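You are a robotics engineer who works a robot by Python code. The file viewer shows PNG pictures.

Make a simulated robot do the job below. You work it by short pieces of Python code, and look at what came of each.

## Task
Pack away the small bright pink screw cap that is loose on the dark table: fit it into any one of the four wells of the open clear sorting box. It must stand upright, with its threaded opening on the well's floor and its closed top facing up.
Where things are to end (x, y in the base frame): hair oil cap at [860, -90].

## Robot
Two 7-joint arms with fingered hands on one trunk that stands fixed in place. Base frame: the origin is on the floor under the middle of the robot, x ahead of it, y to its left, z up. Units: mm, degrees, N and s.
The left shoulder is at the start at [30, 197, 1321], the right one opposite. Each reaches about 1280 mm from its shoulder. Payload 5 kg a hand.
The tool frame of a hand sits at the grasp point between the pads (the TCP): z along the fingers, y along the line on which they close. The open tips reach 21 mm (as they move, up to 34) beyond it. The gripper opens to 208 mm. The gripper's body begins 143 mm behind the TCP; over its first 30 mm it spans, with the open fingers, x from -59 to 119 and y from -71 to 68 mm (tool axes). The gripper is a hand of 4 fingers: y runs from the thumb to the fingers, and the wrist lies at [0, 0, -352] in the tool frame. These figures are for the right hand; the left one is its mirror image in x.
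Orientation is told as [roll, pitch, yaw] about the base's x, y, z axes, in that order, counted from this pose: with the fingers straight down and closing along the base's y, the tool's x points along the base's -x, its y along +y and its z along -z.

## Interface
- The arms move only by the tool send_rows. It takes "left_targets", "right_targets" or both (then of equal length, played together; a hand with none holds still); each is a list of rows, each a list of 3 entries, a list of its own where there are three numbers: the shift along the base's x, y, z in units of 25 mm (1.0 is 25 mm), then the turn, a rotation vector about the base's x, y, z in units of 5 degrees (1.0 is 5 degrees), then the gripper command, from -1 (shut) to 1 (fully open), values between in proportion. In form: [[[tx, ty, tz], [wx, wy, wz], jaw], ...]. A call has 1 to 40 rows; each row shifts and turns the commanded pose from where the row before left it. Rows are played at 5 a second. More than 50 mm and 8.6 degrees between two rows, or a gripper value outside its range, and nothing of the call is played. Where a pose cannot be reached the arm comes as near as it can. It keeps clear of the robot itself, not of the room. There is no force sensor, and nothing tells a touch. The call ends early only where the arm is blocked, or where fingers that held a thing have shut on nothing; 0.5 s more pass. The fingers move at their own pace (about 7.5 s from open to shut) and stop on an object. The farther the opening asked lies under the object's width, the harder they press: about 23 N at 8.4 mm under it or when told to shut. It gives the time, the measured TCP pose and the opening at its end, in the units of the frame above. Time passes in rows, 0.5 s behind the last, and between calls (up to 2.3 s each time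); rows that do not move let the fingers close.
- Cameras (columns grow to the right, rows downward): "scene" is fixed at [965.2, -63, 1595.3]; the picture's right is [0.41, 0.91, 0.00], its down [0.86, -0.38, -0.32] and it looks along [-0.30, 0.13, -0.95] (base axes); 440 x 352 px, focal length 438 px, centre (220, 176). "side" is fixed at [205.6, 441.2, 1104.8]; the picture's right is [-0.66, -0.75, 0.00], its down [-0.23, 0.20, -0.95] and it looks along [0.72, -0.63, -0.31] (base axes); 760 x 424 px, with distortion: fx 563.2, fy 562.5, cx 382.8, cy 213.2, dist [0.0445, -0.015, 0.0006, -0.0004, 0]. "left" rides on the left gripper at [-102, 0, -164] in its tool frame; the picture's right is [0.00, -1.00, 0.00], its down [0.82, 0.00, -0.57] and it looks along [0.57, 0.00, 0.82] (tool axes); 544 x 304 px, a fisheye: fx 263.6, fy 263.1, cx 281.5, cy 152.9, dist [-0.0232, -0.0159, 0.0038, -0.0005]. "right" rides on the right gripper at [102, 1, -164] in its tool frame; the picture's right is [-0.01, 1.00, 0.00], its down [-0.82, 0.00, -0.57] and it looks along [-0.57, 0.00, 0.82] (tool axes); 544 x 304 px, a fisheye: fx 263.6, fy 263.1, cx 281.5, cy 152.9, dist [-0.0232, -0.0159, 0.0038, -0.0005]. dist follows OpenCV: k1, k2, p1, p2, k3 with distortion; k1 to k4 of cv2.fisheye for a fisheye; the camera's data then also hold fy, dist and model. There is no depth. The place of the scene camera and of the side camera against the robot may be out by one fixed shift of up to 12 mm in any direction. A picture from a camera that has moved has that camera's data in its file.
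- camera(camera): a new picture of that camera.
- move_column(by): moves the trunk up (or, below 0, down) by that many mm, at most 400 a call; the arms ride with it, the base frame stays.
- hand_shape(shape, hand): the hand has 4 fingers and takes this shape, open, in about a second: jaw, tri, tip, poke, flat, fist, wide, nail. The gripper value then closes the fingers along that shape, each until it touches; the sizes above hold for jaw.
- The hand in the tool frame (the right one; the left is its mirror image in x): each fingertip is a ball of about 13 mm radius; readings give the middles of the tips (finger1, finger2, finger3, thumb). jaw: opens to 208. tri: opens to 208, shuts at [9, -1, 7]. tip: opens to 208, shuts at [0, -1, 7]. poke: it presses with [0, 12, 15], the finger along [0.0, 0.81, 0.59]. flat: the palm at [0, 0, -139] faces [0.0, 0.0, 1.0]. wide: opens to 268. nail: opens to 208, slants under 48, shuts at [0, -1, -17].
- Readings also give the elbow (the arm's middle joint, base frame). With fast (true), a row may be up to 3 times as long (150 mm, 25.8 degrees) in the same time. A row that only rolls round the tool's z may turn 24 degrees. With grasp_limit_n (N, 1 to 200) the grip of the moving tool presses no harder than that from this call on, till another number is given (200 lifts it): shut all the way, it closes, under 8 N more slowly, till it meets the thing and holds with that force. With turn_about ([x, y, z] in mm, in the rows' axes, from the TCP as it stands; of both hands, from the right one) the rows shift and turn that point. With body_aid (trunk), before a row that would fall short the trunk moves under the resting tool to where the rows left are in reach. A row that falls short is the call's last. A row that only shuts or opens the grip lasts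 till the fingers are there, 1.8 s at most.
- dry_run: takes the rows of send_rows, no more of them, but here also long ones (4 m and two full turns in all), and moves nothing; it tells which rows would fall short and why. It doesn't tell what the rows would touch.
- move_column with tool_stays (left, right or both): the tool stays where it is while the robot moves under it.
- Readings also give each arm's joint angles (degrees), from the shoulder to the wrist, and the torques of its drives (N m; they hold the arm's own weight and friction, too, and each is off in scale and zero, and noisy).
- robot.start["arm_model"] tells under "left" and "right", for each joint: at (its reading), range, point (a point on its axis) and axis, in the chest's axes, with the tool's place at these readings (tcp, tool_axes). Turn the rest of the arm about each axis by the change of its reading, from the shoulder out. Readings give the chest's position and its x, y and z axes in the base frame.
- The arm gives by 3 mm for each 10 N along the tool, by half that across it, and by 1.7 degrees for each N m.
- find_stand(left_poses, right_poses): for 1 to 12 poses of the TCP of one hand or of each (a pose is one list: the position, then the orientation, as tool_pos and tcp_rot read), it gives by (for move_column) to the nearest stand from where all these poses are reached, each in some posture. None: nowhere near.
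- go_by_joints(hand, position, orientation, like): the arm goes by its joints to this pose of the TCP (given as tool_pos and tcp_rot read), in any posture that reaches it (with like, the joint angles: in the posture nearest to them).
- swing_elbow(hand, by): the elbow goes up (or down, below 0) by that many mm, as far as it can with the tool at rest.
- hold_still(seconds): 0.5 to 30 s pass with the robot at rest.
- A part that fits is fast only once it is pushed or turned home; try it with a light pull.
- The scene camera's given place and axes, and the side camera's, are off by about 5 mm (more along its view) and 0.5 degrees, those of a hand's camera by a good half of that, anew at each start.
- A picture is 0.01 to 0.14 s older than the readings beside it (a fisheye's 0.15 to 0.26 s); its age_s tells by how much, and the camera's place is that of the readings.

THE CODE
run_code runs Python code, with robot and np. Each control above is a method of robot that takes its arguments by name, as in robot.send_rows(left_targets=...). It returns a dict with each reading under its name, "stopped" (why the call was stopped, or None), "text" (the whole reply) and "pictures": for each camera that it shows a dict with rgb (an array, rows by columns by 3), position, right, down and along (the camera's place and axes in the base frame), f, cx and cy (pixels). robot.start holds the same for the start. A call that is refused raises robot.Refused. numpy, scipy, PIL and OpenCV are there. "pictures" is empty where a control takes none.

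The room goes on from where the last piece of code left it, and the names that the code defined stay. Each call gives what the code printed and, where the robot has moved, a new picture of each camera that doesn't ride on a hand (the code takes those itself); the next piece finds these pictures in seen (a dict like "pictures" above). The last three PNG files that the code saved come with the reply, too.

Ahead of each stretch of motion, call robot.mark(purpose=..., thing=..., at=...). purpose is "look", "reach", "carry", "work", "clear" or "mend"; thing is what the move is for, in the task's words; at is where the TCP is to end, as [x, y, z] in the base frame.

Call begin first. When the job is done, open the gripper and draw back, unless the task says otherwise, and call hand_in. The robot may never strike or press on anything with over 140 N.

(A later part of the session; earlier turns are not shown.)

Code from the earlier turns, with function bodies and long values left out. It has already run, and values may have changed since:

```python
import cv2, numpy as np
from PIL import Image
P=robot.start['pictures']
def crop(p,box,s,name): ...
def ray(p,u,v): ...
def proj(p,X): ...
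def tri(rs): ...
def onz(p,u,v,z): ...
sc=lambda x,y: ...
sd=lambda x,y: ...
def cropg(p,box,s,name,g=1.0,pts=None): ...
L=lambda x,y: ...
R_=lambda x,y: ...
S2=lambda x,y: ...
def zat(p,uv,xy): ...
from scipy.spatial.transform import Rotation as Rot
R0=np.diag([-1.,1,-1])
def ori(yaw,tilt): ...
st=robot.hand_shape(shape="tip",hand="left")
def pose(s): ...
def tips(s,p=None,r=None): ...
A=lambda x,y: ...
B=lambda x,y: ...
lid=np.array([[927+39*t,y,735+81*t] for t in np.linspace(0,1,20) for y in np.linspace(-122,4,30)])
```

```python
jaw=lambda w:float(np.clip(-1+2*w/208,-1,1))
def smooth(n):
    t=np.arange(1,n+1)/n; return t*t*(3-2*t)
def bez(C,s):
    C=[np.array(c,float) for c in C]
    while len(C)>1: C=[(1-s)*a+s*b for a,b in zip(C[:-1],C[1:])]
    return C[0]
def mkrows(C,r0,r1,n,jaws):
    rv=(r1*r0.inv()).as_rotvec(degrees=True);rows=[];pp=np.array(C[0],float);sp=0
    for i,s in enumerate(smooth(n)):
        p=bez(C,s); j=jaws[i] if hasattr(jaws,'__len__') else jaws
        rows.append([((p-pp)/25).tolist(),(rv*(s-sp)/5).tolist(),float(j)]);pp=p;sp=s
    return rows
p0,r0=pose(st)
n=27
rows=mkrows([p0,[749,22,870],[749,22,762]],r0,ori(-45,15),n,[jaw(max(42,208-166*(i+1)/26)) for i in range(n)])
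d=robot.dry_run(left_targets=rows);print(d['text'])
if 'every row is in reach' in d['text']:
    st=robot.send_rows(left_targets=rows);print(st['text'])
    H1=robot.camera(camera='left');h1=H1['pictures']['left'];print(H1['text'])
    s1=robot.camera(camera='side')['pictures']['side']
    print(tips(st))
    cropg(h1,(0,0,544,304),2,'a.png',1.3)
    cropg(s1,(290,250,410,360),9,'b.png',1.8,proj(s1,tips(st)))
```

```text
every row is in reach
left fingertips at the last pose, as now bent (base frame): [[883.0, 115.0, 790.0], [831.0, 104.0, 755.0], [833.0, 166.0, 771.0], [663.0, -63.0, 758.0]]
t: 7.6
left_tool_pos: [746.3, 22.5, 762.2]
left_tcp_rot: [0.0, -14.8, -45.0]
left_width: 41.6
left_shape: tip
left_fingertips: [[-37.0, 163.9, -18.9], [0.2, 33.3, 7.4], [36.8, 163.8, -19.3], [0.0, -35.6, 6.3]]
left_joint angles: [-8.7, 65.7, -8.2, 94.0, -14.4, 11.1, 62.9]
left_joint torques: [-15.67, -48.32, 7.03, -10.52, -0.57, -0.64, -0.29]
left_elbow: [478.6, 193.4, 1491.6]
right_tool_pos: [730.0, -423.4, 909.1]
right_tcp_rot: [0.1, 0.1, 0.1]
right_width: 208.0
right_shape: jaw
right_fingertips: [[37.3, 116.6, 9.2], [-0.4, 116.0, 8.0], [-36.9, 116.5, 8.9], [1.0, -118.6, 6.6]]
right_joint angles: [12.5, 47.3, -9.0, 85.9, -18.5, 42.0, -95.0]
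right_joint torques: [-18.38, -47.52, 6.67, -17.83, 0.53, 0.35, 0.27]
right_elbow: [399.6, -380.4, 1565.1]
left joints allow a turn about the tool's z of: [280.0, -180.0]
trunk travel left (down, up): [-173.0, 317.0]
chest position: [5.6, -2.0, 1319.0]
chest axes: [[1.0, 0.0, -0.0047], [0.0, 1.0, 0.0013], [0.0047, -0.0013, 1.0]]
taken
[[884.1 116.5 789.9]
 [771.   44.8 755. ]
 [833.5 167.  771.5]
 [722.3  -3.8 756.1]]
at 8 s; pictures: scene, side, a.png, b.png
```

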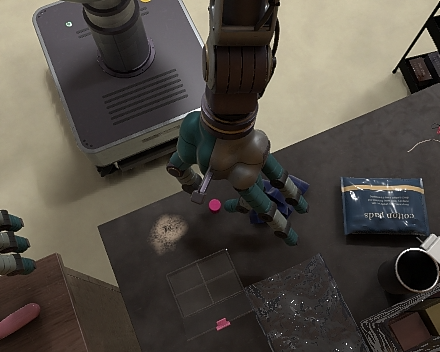

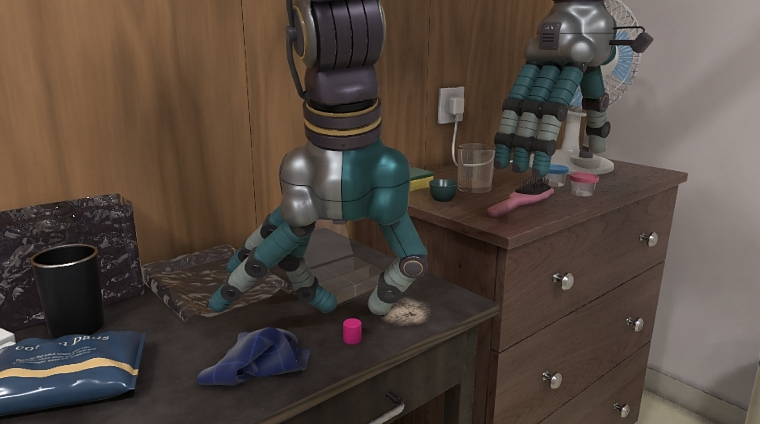

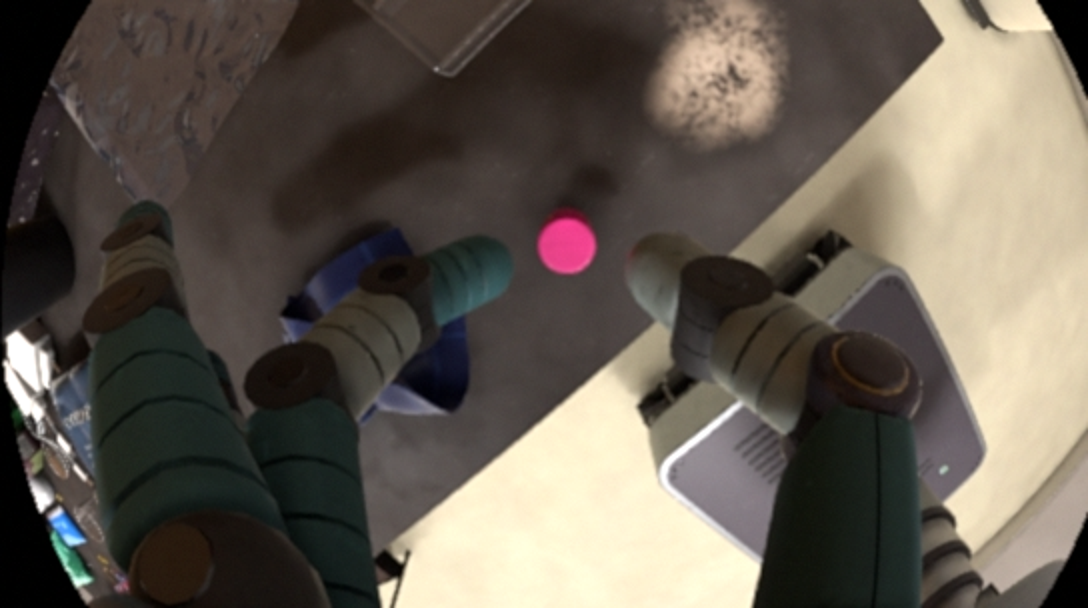

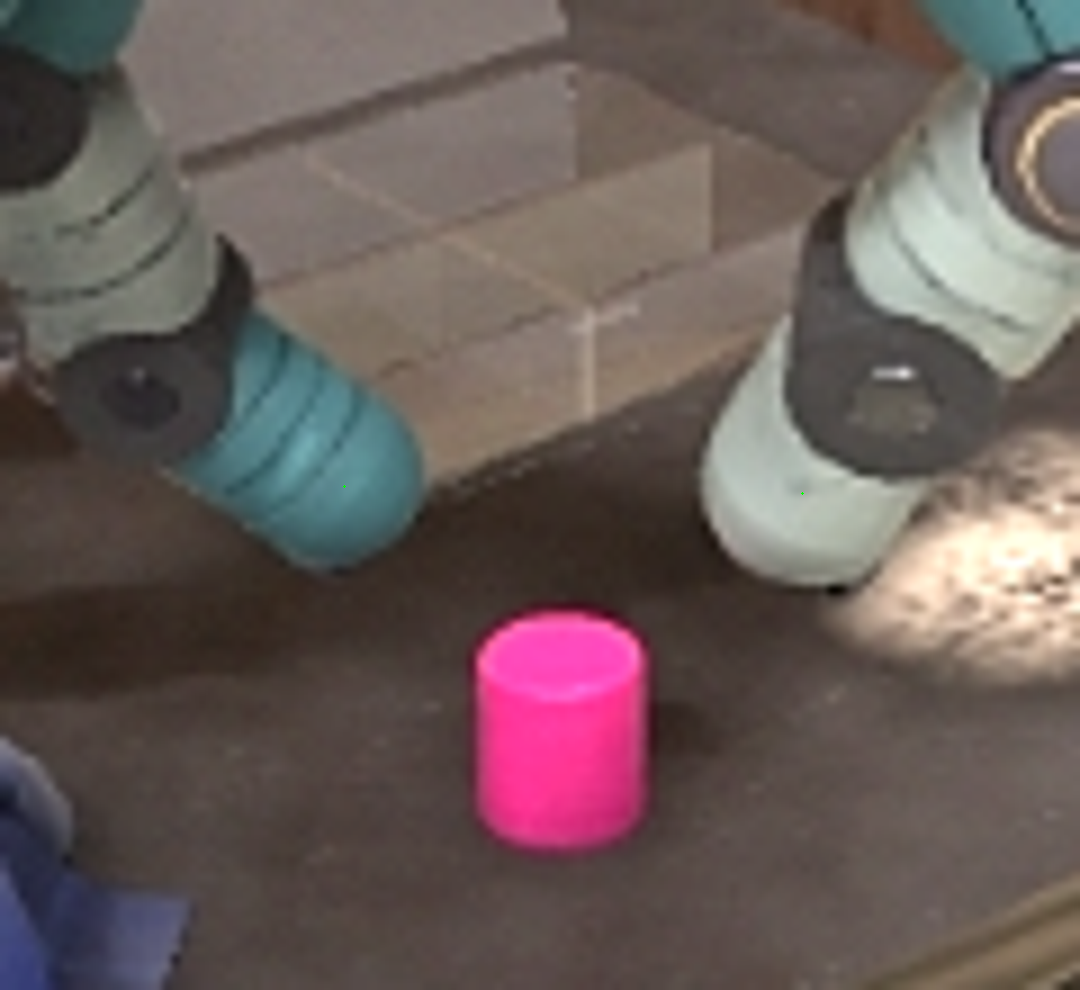

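```python
def ball(p,c,r,n=40):
    d=np.array(c)-p['position'];d/=np.linalg.norm(d)
    a=np.cross(d,[0.3,0.2,1]);a/=np.linalg.norm(a);b=np.cross(d,a)
    t=np.linspace(0,2*np.pi,n,endpoint=False)
    return np.array(c)+r*(np.outer(np.cos(t),a)+np.outer(np.sin(t),b))
def ring(c,r,n=40):
    t=np.linspace(0,2*np.pi,n,endpoint=False)
    return np.array(c)+r*np.stack([np.cos(t),np.sin(t),0*t],1)
rs=[ray(h1,567/2,245/2),ray(s1,290+561/9,250+655/9),ray(P['scene'],*sc(449,149)),ray(P['left'],*L(317,302))]
cap,e=tri(rs[:2]);print(cap,e,tri(rs),tri([rs[0],rs[3]]))
print('corner',onz(h1,447/2,78/2,729.5),tri([ray(h1,447/2,78/2),ray(P['side'],*S2(382,508))]))
T=tips(st)
def ov(p,T,cap): return proj(p,np.vstack([ball(p,T[1],13),ball(p,T[3],14.5),ring(cap,12.6),ring(cap-[0,0,26],12.6)]))
cropg(h1,(205,85,365,170),8,'a.png',1.5,ov(h1,T,cap))
cropg(s1,(305,280,400,350),12,'b.png',1.5,ov(s1,T,cap))
cropg(h1,(165,0,285,50),10,'c.png',2)
print(H1.keys())
```

```text
[749.9  19.2 726. ] [np.float64(1.129627058827909), np.float64(1.1296270588277402)] (array([749.9,  19.4, 728.7]), [np.float64(1.5207533570753111), np.float64(2.452600059343663), np.float64(3.4277312060967584), np.float64(3.883389174821553)]) (array([751.4,  17.5, 731.4]), [np.float64(1.2032683466115033), np.float64(1.2032683466114833)])
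corner [836.7   1.7 729.5] (array([838.5,   3.5, 728.3]), [np.float64(2.1923771934052265), np.float64(2.192377193405344)])
dict_keys(['stopped', 'text', 'taken', 'pictures'])
at 8 s; pictures: a.png, b.png, c.png
```

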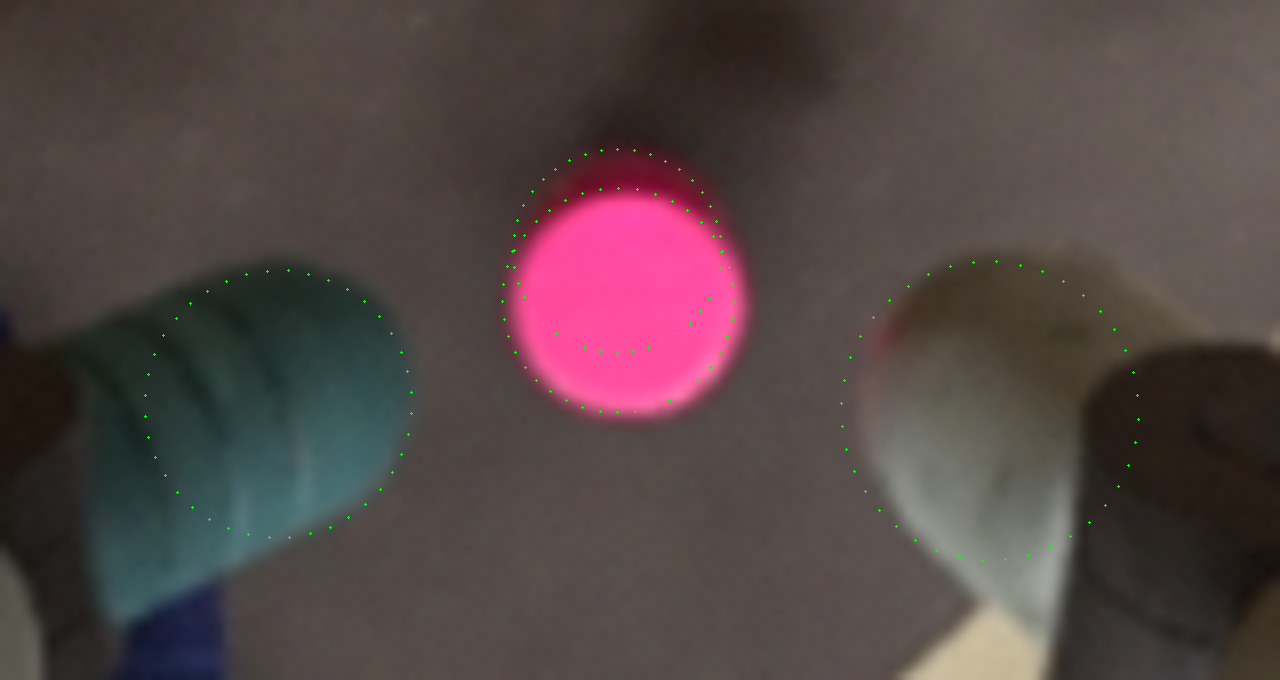

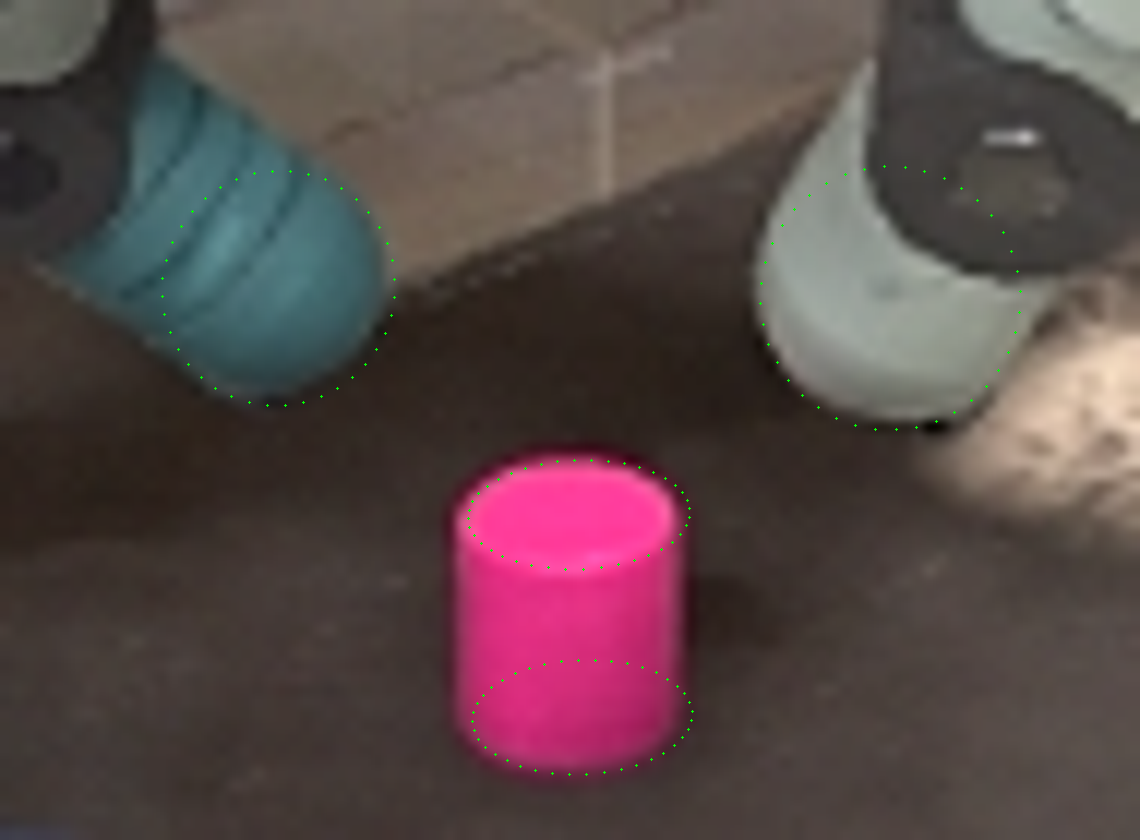

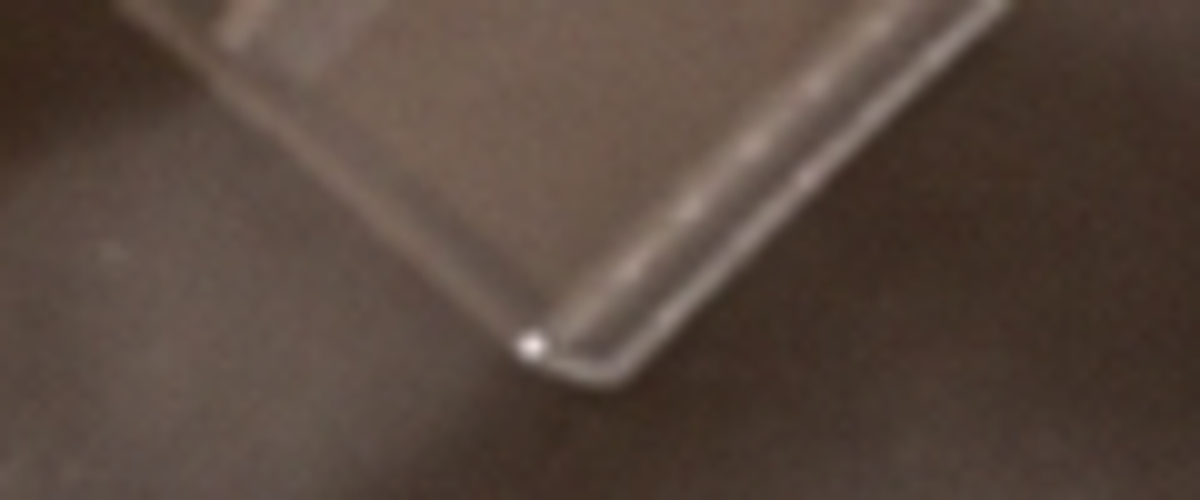

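```python
oh=np.array([1.4,-1.4]);os_=np.array([-0.5,-0.65])
cap,e=tri([ray(h1,*(np.array([205+629/8,85+305/8])-oh)),ray(s1,*(np.array([305+569/12,280+514/12])-os_))]);print(cap,e)
print('corner',tri([ray(h1,*(np.array([165+548/10,36.2])-oh)),ray(P['side'],*(np.array(S2(382,508))-os_))]))
print('corner bottom',tri([ray(h1,*(np.array([165+605/10,39])-oh)),ray(P['side'],*(np.array(S2(388,660))-os_))]))
print(h1['position'])
p,r=pose(st);M=r.as_matrix()@R0
mid=p+M@np.array([0,-0.4,6.9]);print(mid,cap-mid,(cap-mid)@M)
```

```text
[748.7  20.5 725.9] [np.float64(0.07770466895731261), np.float64(0.07770466895726888)]
corner (array([841.3,   3.7, 726.7]), [np.float64(0.373149930398471), np.float64(0.37314993039841376)])
corner bottom (array([840.9,   4.2, 701.8]), [np.float64(0.6855893665481618), np.float64(0.6855893665480167)])
[788.7 -17.6 949.5]
[747.3  21.  755.5] [  1.5  -0.5 -29.7] [ 6.2  0.7 29. ]
at 8 s; pictures: none, as the robot has not moved
```

```python
p,r=pose(st)
rows=mkrows([p,p+[1.5,-0.5,-32.2]],r,r,6,[jaw(w) for w in (42,42,38,38,34,34)])
st=robot.send_rows(left_targets=rows,grasp_limit_n=5)
def brief(s):
    for k in ('stopped','t','left_tool_pos','left_tcp_rot','left_width','left_fingertips'): print(k,s[k])
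    print(tips(s))
brief(st)
h2=robot.camera(camera='left')['pictures']['left'];s2=robot.camera(camera='side')['pictures']['side']
T=tips(st)
cropg(h2,(205,85,365,170),8,'a.png',1.5,ov(h2,T,cap)+oh)
cropg(s2,(305,290,400,360),12,'b.png',1.5,ov(s2,T,cap)+os_)
```

```text
stopped None
t 9.3
left_tool_pos [748.4, 22.2, 731.0]
left_tcp_rot [0.0, -14.8, -45.0]
left_width 35.8
left_fingertips [[-36.8, 161.0, -15.6], [-0.3, 29.7, 7.6], [36.5, 160.4, -15.6], [-0.3, -32.9, 4.6]]
[[884.6 113.7 755.5]
 [771.   41.6 723.7]
 [834.  163.4 736.8]
 [726.2  -2.1 726.6]]
at 9 s; pictures: scene, side, a.png, b.png
```

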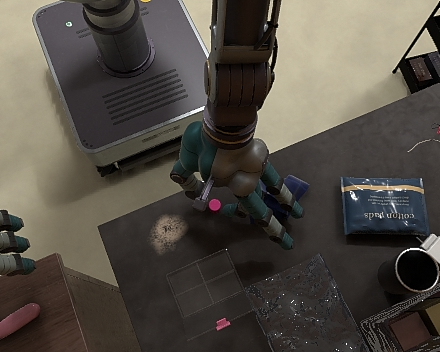

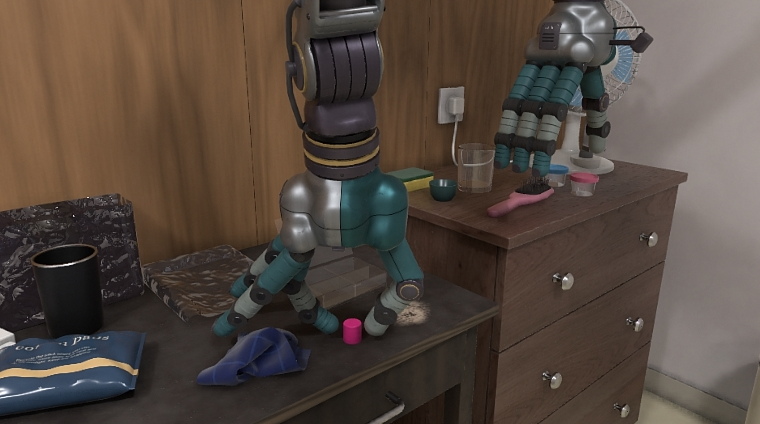

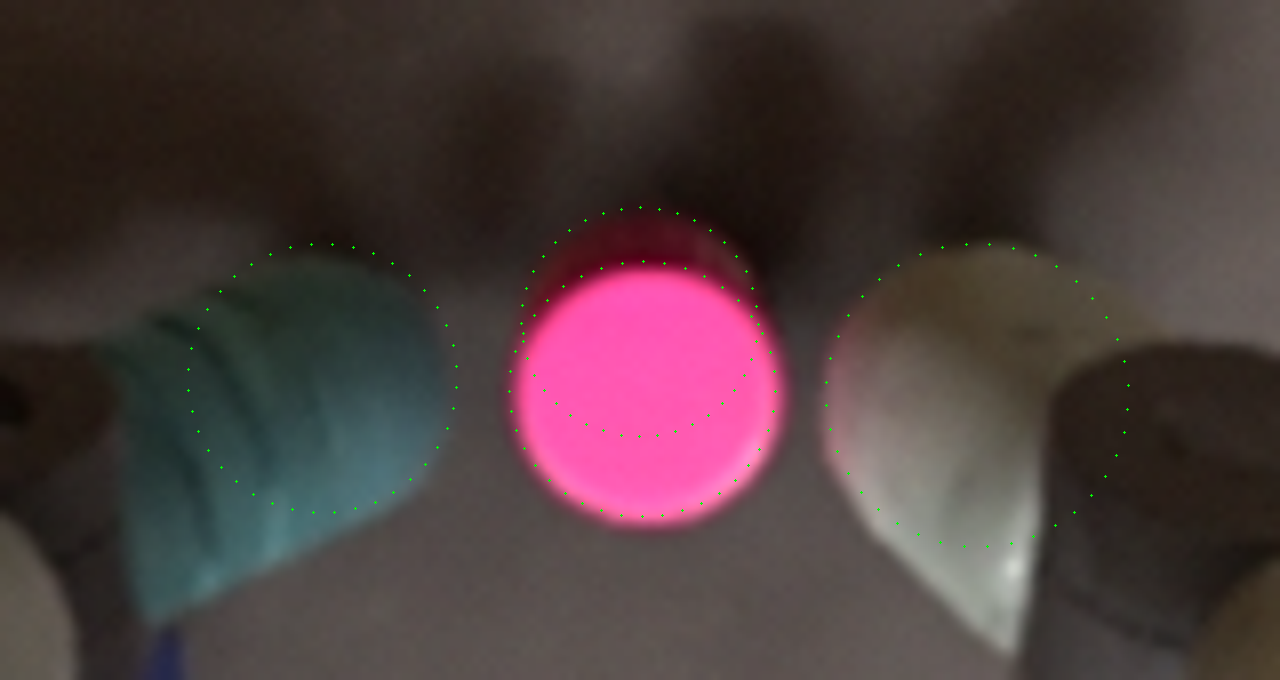

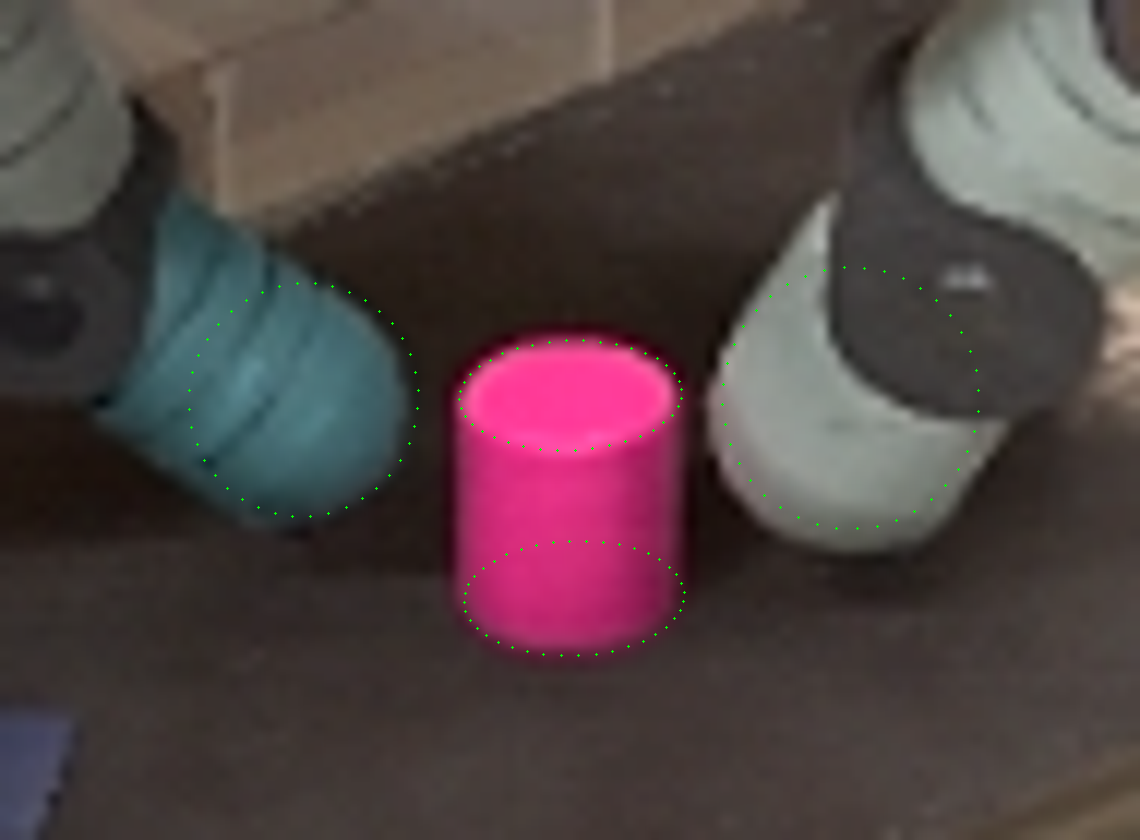

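```python
rows=[[[-0.9/25,-0.7/25,-0.7/25],[0,0,0],jaw(34)]]+[[[0,0,0],[0,0,0],-1]]*2
st=robot.send_rows(left_targets=rows,grasp_limit_n=5)
brief(st)
h3=robot.camera(camera='left')['pictures']['left'];s3=robot.camera(camera='side')['pictures']['side']
T=tips(st)
cropg(h3,(205,85,365,170),8,'a.png',1.5,ov(h3,T,cap)+oh)
cropg(s3,(305,290,400,360),12,'b.png',1.5,ov(s3,T,cap)+os_)
st_grasp=st
```

```text
stopped None
t 11.3
left_tool_pos [748.3, 22.0, 729.9]
left_tcp_rot [0.0, -14.8, -45.0]
left_width 20.4
left_fingertips [[-36.8, 141.4, -3.2], [0.6, 23.4, 8.2], [37.5, 142.0, -3.7], [0.0, -24.5, 5.5]]
[[872.9  97.4 742.4]
 [765.9  37.5 721.8]
 [822.4 148.7 723.9]
 [732.    3.7 724.6]]
at 12 s; pictures: scene, side, a.png, b.png
```

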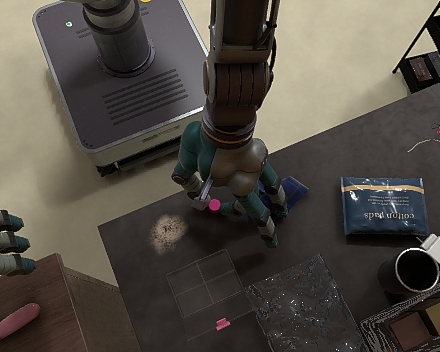

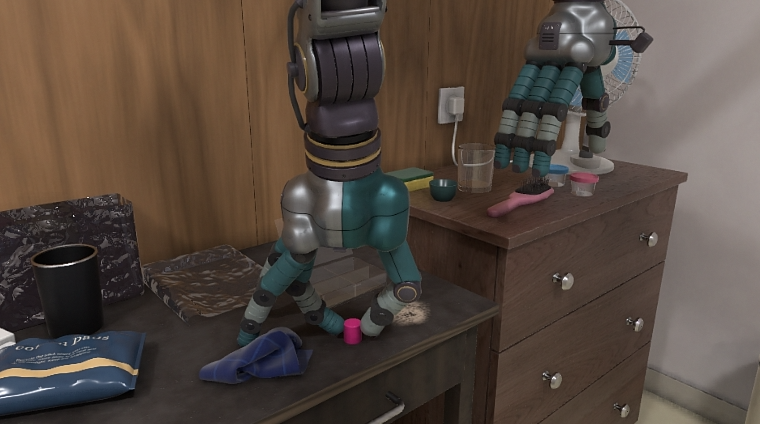

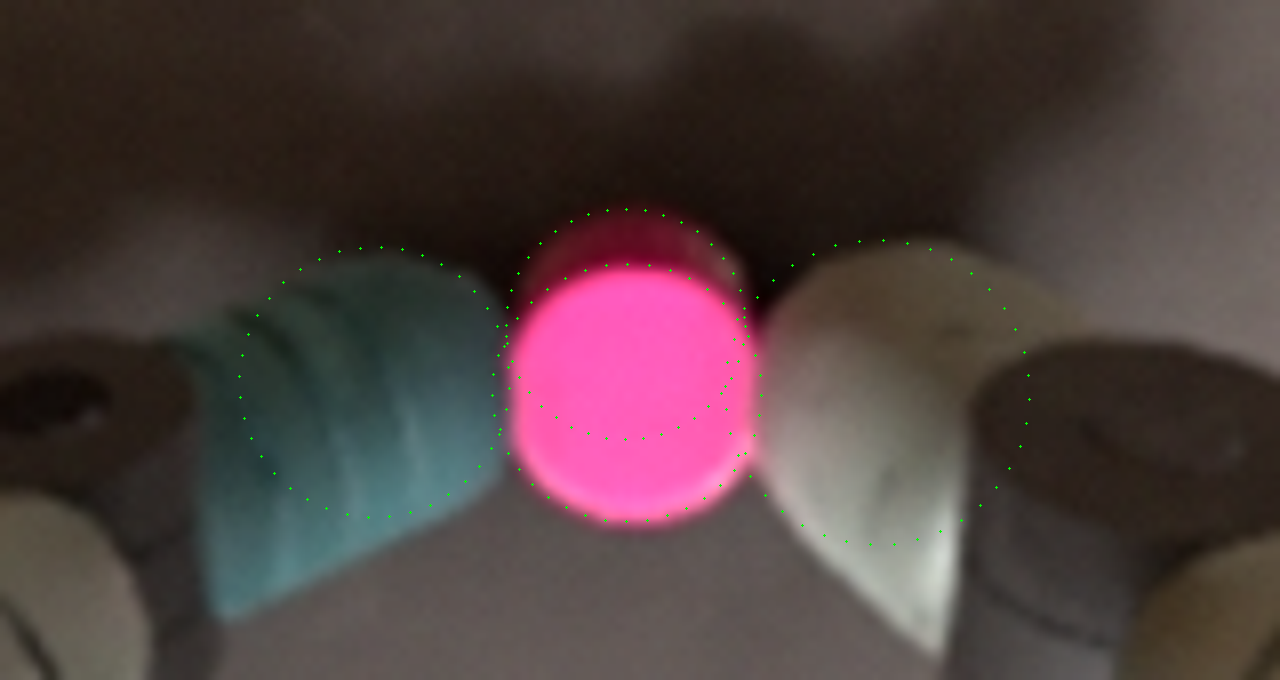

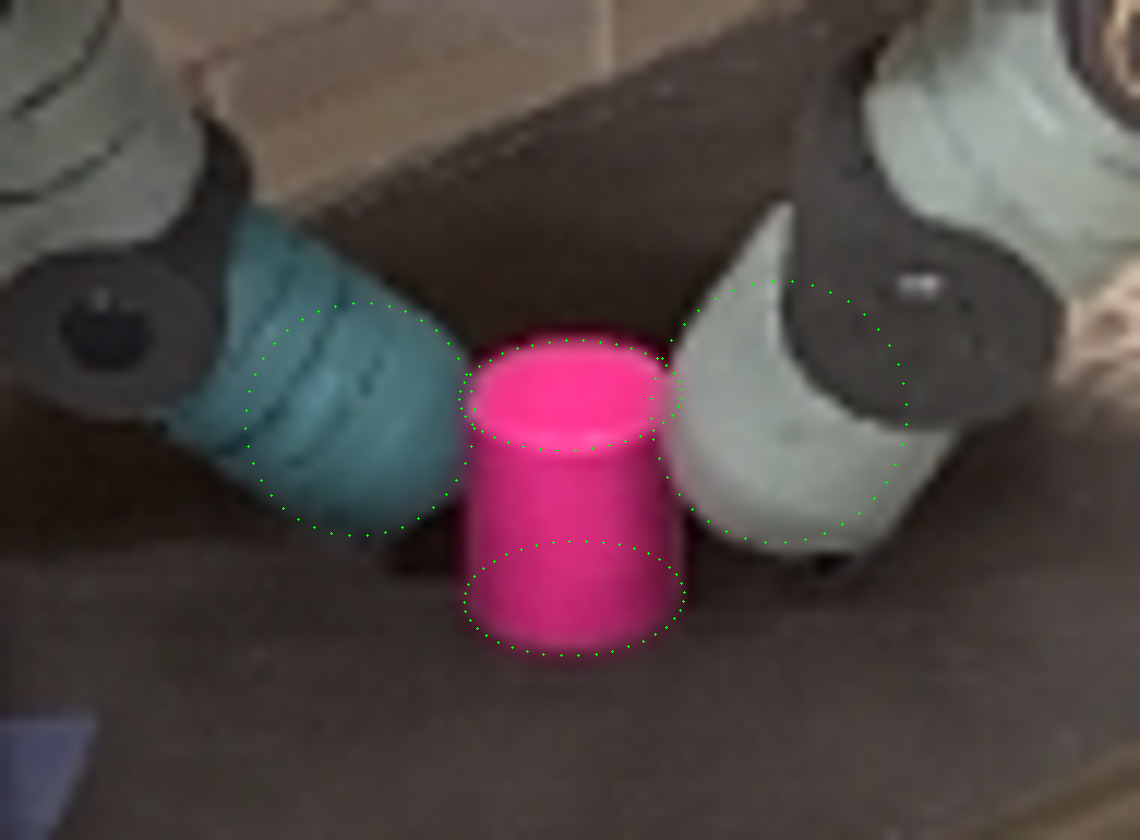

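```python
robot.mark(purpose="carry",thing="small bright pink screw cap",at=[862,-89,743])
rows=[[[0,0,dz/25],[0,0,0],-1] for dz in (2,4,6)]
st=robot.send_rows(left_targets=rows)
brief(st)
h4=robot.camera(camera='left')['pictures']['left'];s4=robot.camera(camera='side')['pictures']['side']
pg,rg=pose(st_grasp)
def held(s):
    p,r=pose(s);return p+(r*rg.inv()).apply(cap-pg)
T=tips(st)
cropg(h4,(205,85,365,170),8,'a.png',1.5,ov(h4,T,held(st))+oh)
cropg(s4,(305,285,400,355),12,'b.png',1.5,ov(s4,T,held(st))+os_)
for yaw in (-14,-16,-18,-20,-22):
    M=ori(yaw,15).as_matrix()@R0
    for tp in ((141,-3),(162,-17)):
        f=np.array([[-37,tp[0]+(40-tp[0])*t,tp[1]+(-135-tp[1])*t] for t in np.linspace(0,1,30)])@M.T+[862,-89,743]
        print(yaw,np.linalg.norm(f[:,None]-(lid+[2,-1,-3])[None],axis=2).min().round(),f[0])
```

```text
stopped None
t 12.8
left_tool_pos [748.1, 22.5, 743.7]
left_tcp_rot [0.0, -14.8, -45.0]
left_width 20.4
left_fingertips [[-37.3, 131.8, 2.7], [0.6, 23.4, 8.2], [37.6, 132.7, 2.7], [0.0, -24.5, 5.5]]
[[867.3  89.7 750.6]
 [765.7  38.  735.6]
 [816.7 141.6 731.5]
 [731.8   4.2 738.4]]
-14 34.0 [930.   39.4 755.5]
-14 49.0 [931.6  60.6 769. ]
-16 30.0 [934.5  36.9 755.5]
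-16 45.0 [936.8  58.1 769. ]
-18 26.0 [938.8  34.3 755.5]
-18 41.0 [941.9  55.4 769. ]
-20 22.0 [943.1  31.5 755.5]
-20 36.0 [946.9  52.5 769. ]
-22 18.0 [947.2  28.6 755.5]
-22 32.0 [951.7  49.5 769. ]
at 13 s; pictures: scene, side, a.png, b.png
```

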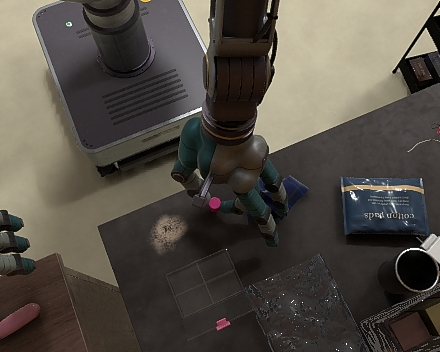

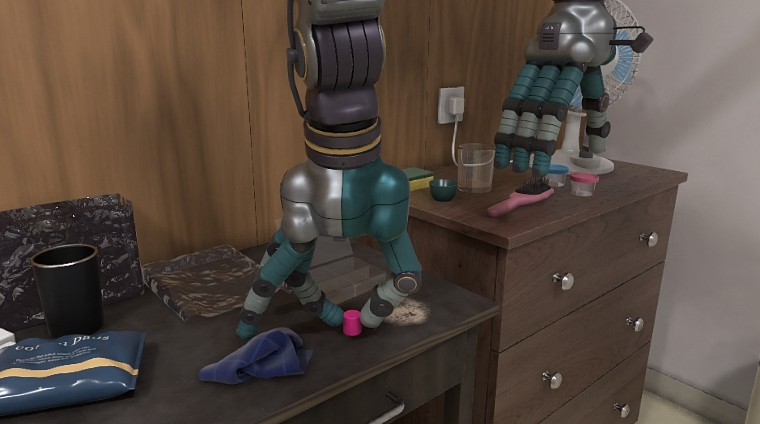

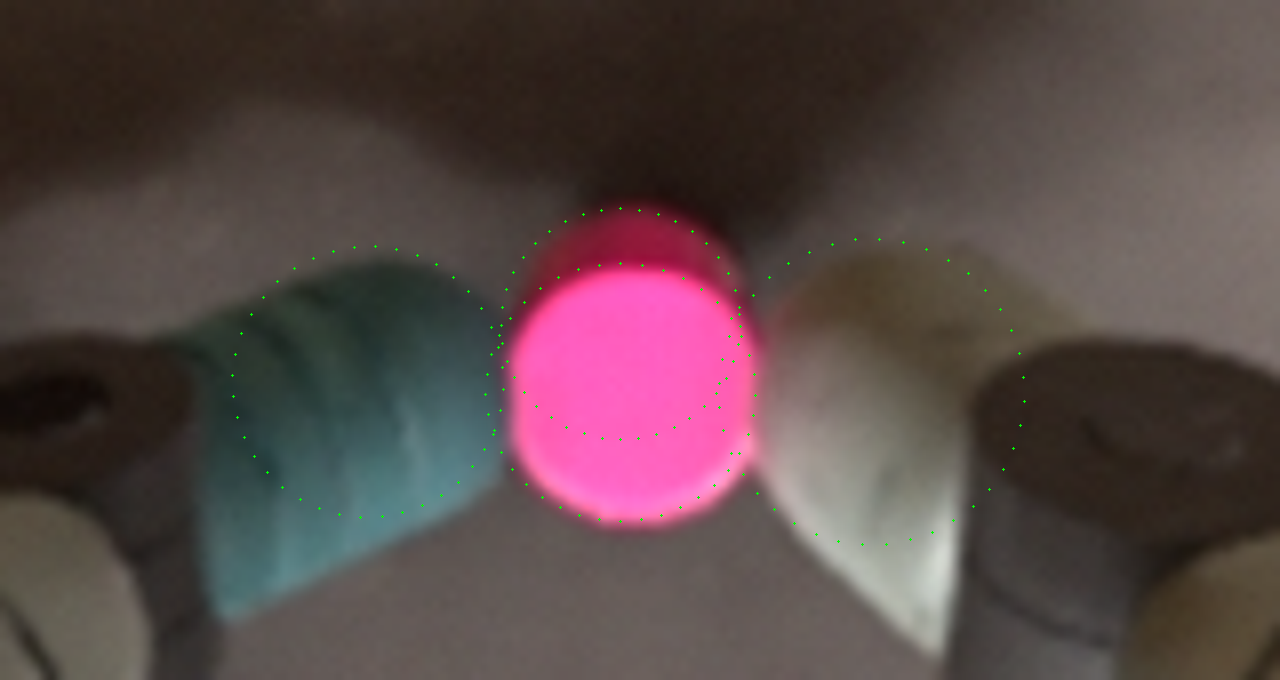

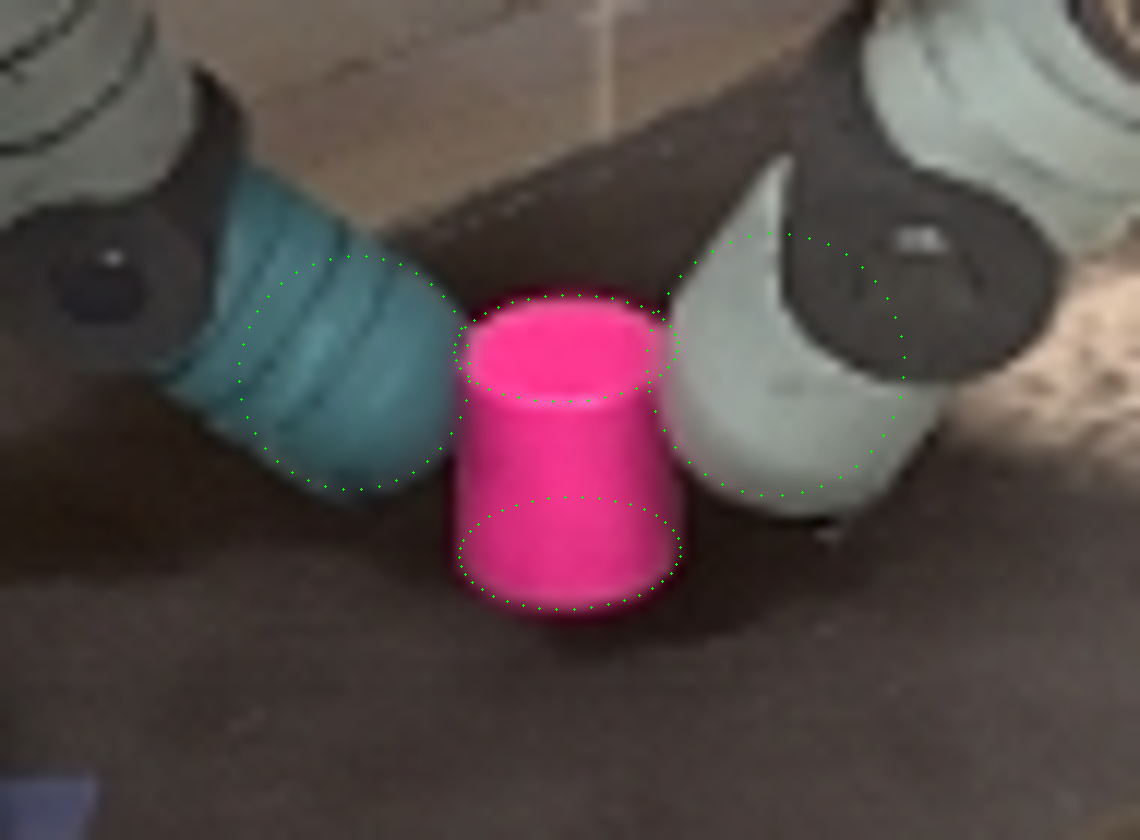

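```python
p,r=pose(st)
print(robot.dry_run(left_targets=[[[0,0,0],[0,0,0],-1]])['text'])
for yaw in (-15,-8,0,25):
    print(yaw,robot.dry_run(left_targets=[[[0,0,1.5],[0,0,0],-1],[((np.array([861,-88,781])-p-[0,0,37.5])/25).tolist(),((ori(yaw,14.8)*r.inv()).as_rotvec(degrees=True)/5).tolist(),-1],[[0,0,-35/25],[0,0,0],-1]])['text'])
h5=robot.camera(camera='left')['pictures']['left']
Image.fromarray(np.vstack([cropg(h,(0,0,544,304),2,None,1.6) for h in (h3,h5)])).save('a.png')
Image.fromarray(np.hstack([cropg(h,(235,165,320,235),7,None,3) for h in (P['scene'],seen['scene'])])).save('b.png')
```

```text
every row is in reach
left fingertips at the last pose, as now bent (base frame): [[867.0, 89.0, 749.0], [765.0, 36.0, 734.0], [816.0, 139.0, 729.0], [731.0, 3.0, 737.0]]
-15 every row is in reach
left fingertips at the last pose, as now bent (base frame): [[930.0, 29.0, 751.0], [868.0, -67.0, 737.0], [861.0, 47.0, 732.0], [855.0, -114.0, 740.0]]
-8 every row is in reach
left fingertips at the last pose, as now bent (base frame): [[915.0, 37.0, 751.0], [866.0, -67.0, 737.0], [844.0, 46.0, 732.0], [858.0, -114.0, 740.0]]
0 every row is in reach
left fingertips at the last pose, as now bent (base frame): [[897.0, 43.0, 751.0], [863.0, -66.0, 737.0], [826.0, 43.0, 732.0], [862.0, -114.0, 740.0]]
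25 every row is in reach
left fingertips at the last pose, as now bent (base frame): [[838.0, 46.0, 751.0], [853.0, -67.0, 737.0], [773.0, 16.0, 732.0], [872.0, -111.0, 740.0]]
at 13 s; pictures: scene, side, a.png, b.png
```

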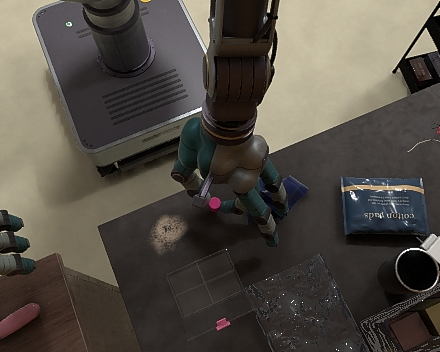

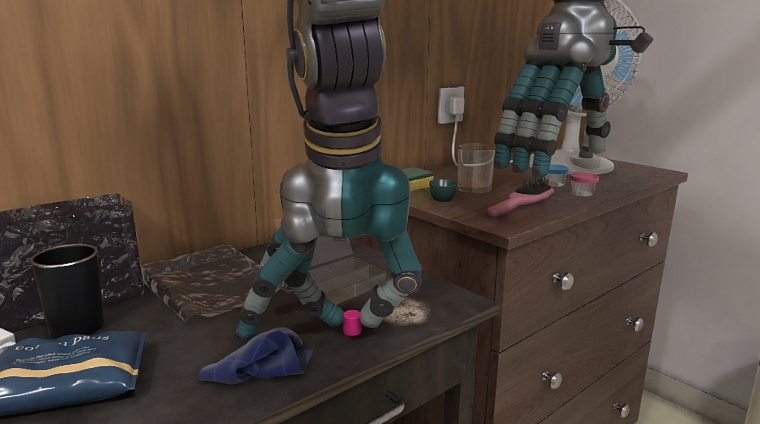

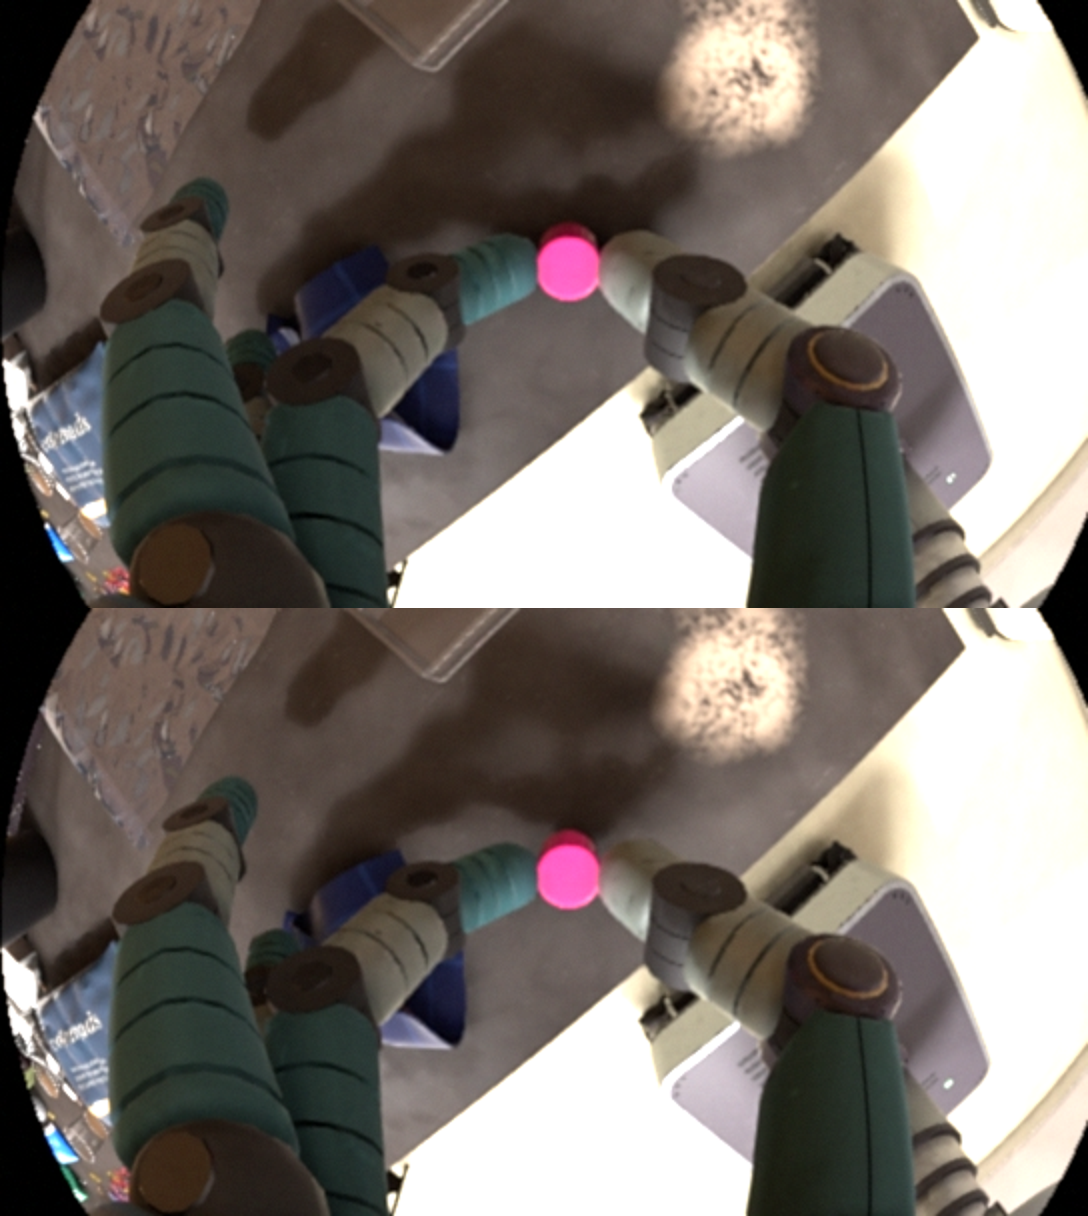

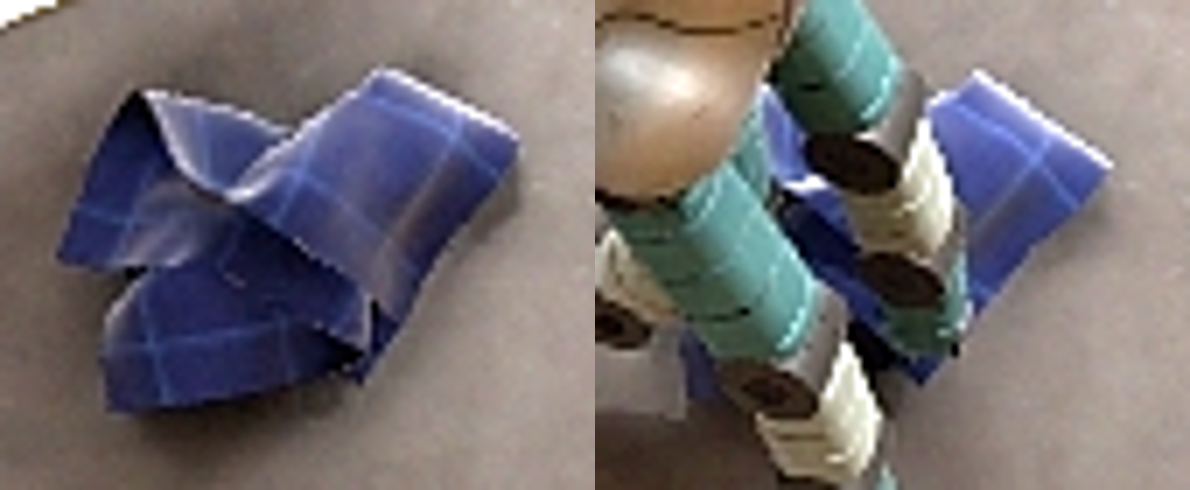

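```python
p,r=pose(st)
r1=ori(-13,14.8)
C=[p,p+[0,0,55],[790,-20,805],[861.5,-89,805],[861.5,-89,767]]
n=16
rows=mkrows(C,r,r1,n,-1)
rv=(r1*r.inv()).as_rotvec()
for s in smooth(n):
    q=bez(C,s);rr=Rot.from_rotvec(rv*s)*r;M=rr.as_matrix()@R0
    f=np.array([[-37,132-92*t,3-138*t] for t in np.linspace(0,1,30)])@M.T+q
    print(q,tips(st,q,rr)[2],np.linalg.norm(f[:,None]-(lid+[2,-1,-3])[None],axis=2).min().round())
print(robot.dry_run(left_targets=rows)['text'])
```

```text
[748.1  22.5 746.1] [816.  141.9 733.9] 109.0
[748.6  22.  752.6] [814.3 142.7 740.4] 113.0
[750.2  20.4 761.6] [812.6 142.8 749.4] 116.0
[754.   16.6 771.5] [812.  141.1 759.3] 119.0
[760.8   9.8 780.9] [813.4 136.7 768.7] 118.0
[770.8  -0.2 788.7] [817.4 129.1 776.5] 113.0
[783.9 -13.2 794.2] [824.  118.2 782. ] 103.0
[799.2 -28.3 797.2] [832.4 105.1 785. ] 91.0
[815.3 -44.  797.6] [841.5  90.9 785.4] 76.0
[830.5 -58.9 795.5] [849.8  77.2 783.3] 62.0
[843.2 -71.3 791.4] [856.1  65.5 779.1] 50.0
[852.5 -80.3 785.6] [859.6  56.9 773.4] 41.0
[858.2 -85.8 779.2] [860.3  51.6 767. ] 36.0
[860.7 -88.3 773.1] [859.1  49.1 760.9] 34.0
[861.4 -88.9 768.7] [857.4  48.4 756.5] 35.0
[861.5 -89.  767. ] [856.6  48.3 754.8] 35.0
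every row is in reach
left fingertips at the last pose, as now bent (base frame): [[926.0, 30.0, 772.0], [868.0, -68.0, 758.0], [857.0, 46.0, 753.0], [857.0, -115.0, 761.0]]
at 13 s; pictures: scene, side
```

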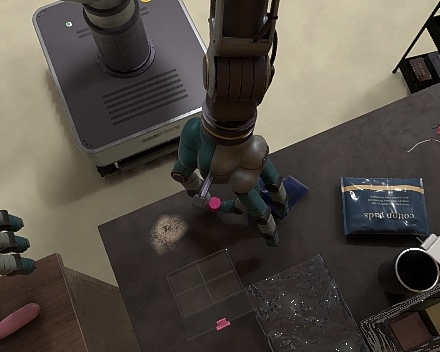

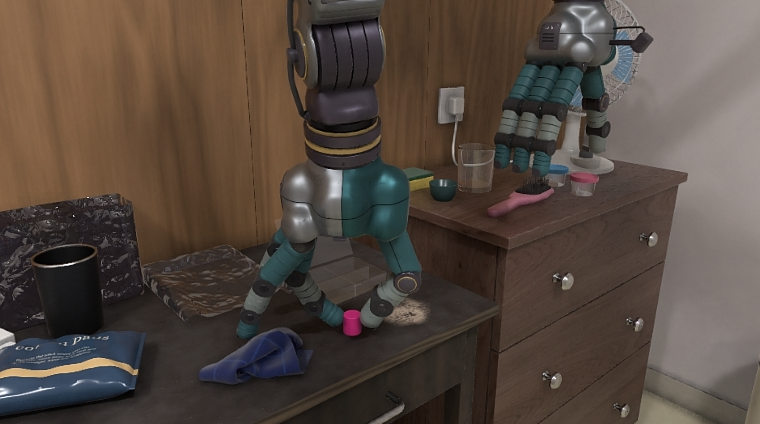

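```python
st=robot.send_rows(left_targets=rows)
brief(st);print(st['left_joint angles'],st['chest position'],st['right_tool_pos'])
h6=robot.camera(camera='left')['pictures']['left'];s6=robot.camera(camera='side')['pictures']['side']
T=tips(st);print(held(st))
def boxpts(z,x0=841,x1=927.5,y0=-122,y1=3.7):
    t=np.linspace(0,1,30)
    return np.array([[x,y0+(y1-y0)*s,z] for x in (x0,(x0+x1)/2,x1) for s in t]+[[x0+(x1-x0)*s,y,z] for y in (y0,(y0+y1)/2,y1) for s in t])
cropg(h6,(150,25,370,185),6,'a.png',1.8,np.vstack([ov(h6,T,held(st)),proj(h6,boxpts(727))])+oh)
cropg(s6,(295,225,410,315),10,'b.png',1.8,np.vstack([ov(s6,T,held(st)),proj(s6,boxpts(727))])+os_)
```

```text
stopped None
t 16.6
left_tool_pos [861.2, -90.3, 764.6]
left_tcp_rot [-0.4, -15.2, -12.8]
left_width 20.4
left_fingertips [[-37.3, 131.8, 2.7], [0.6, 23.4, 8.2], [37.6, 132.7, 2.7], [0.0, -24.5, 5.5]]
[[ 926.4   30.   770.9]
 [ 867.9  -67.9  756.4]
 [ 856.1   46.9  751.2]
 [ 857.1 -114.5  759.5]]
[-25.4, 80.4, -21.1, 68.4, 0.7, 23.8, 97.0] [7.2, -1.9, 1320.1] [730.0, -423.2, 909.1]
[862.4 -91.4 760.6]
at 17 s; pictures: scene, side, a.png, b.png
```

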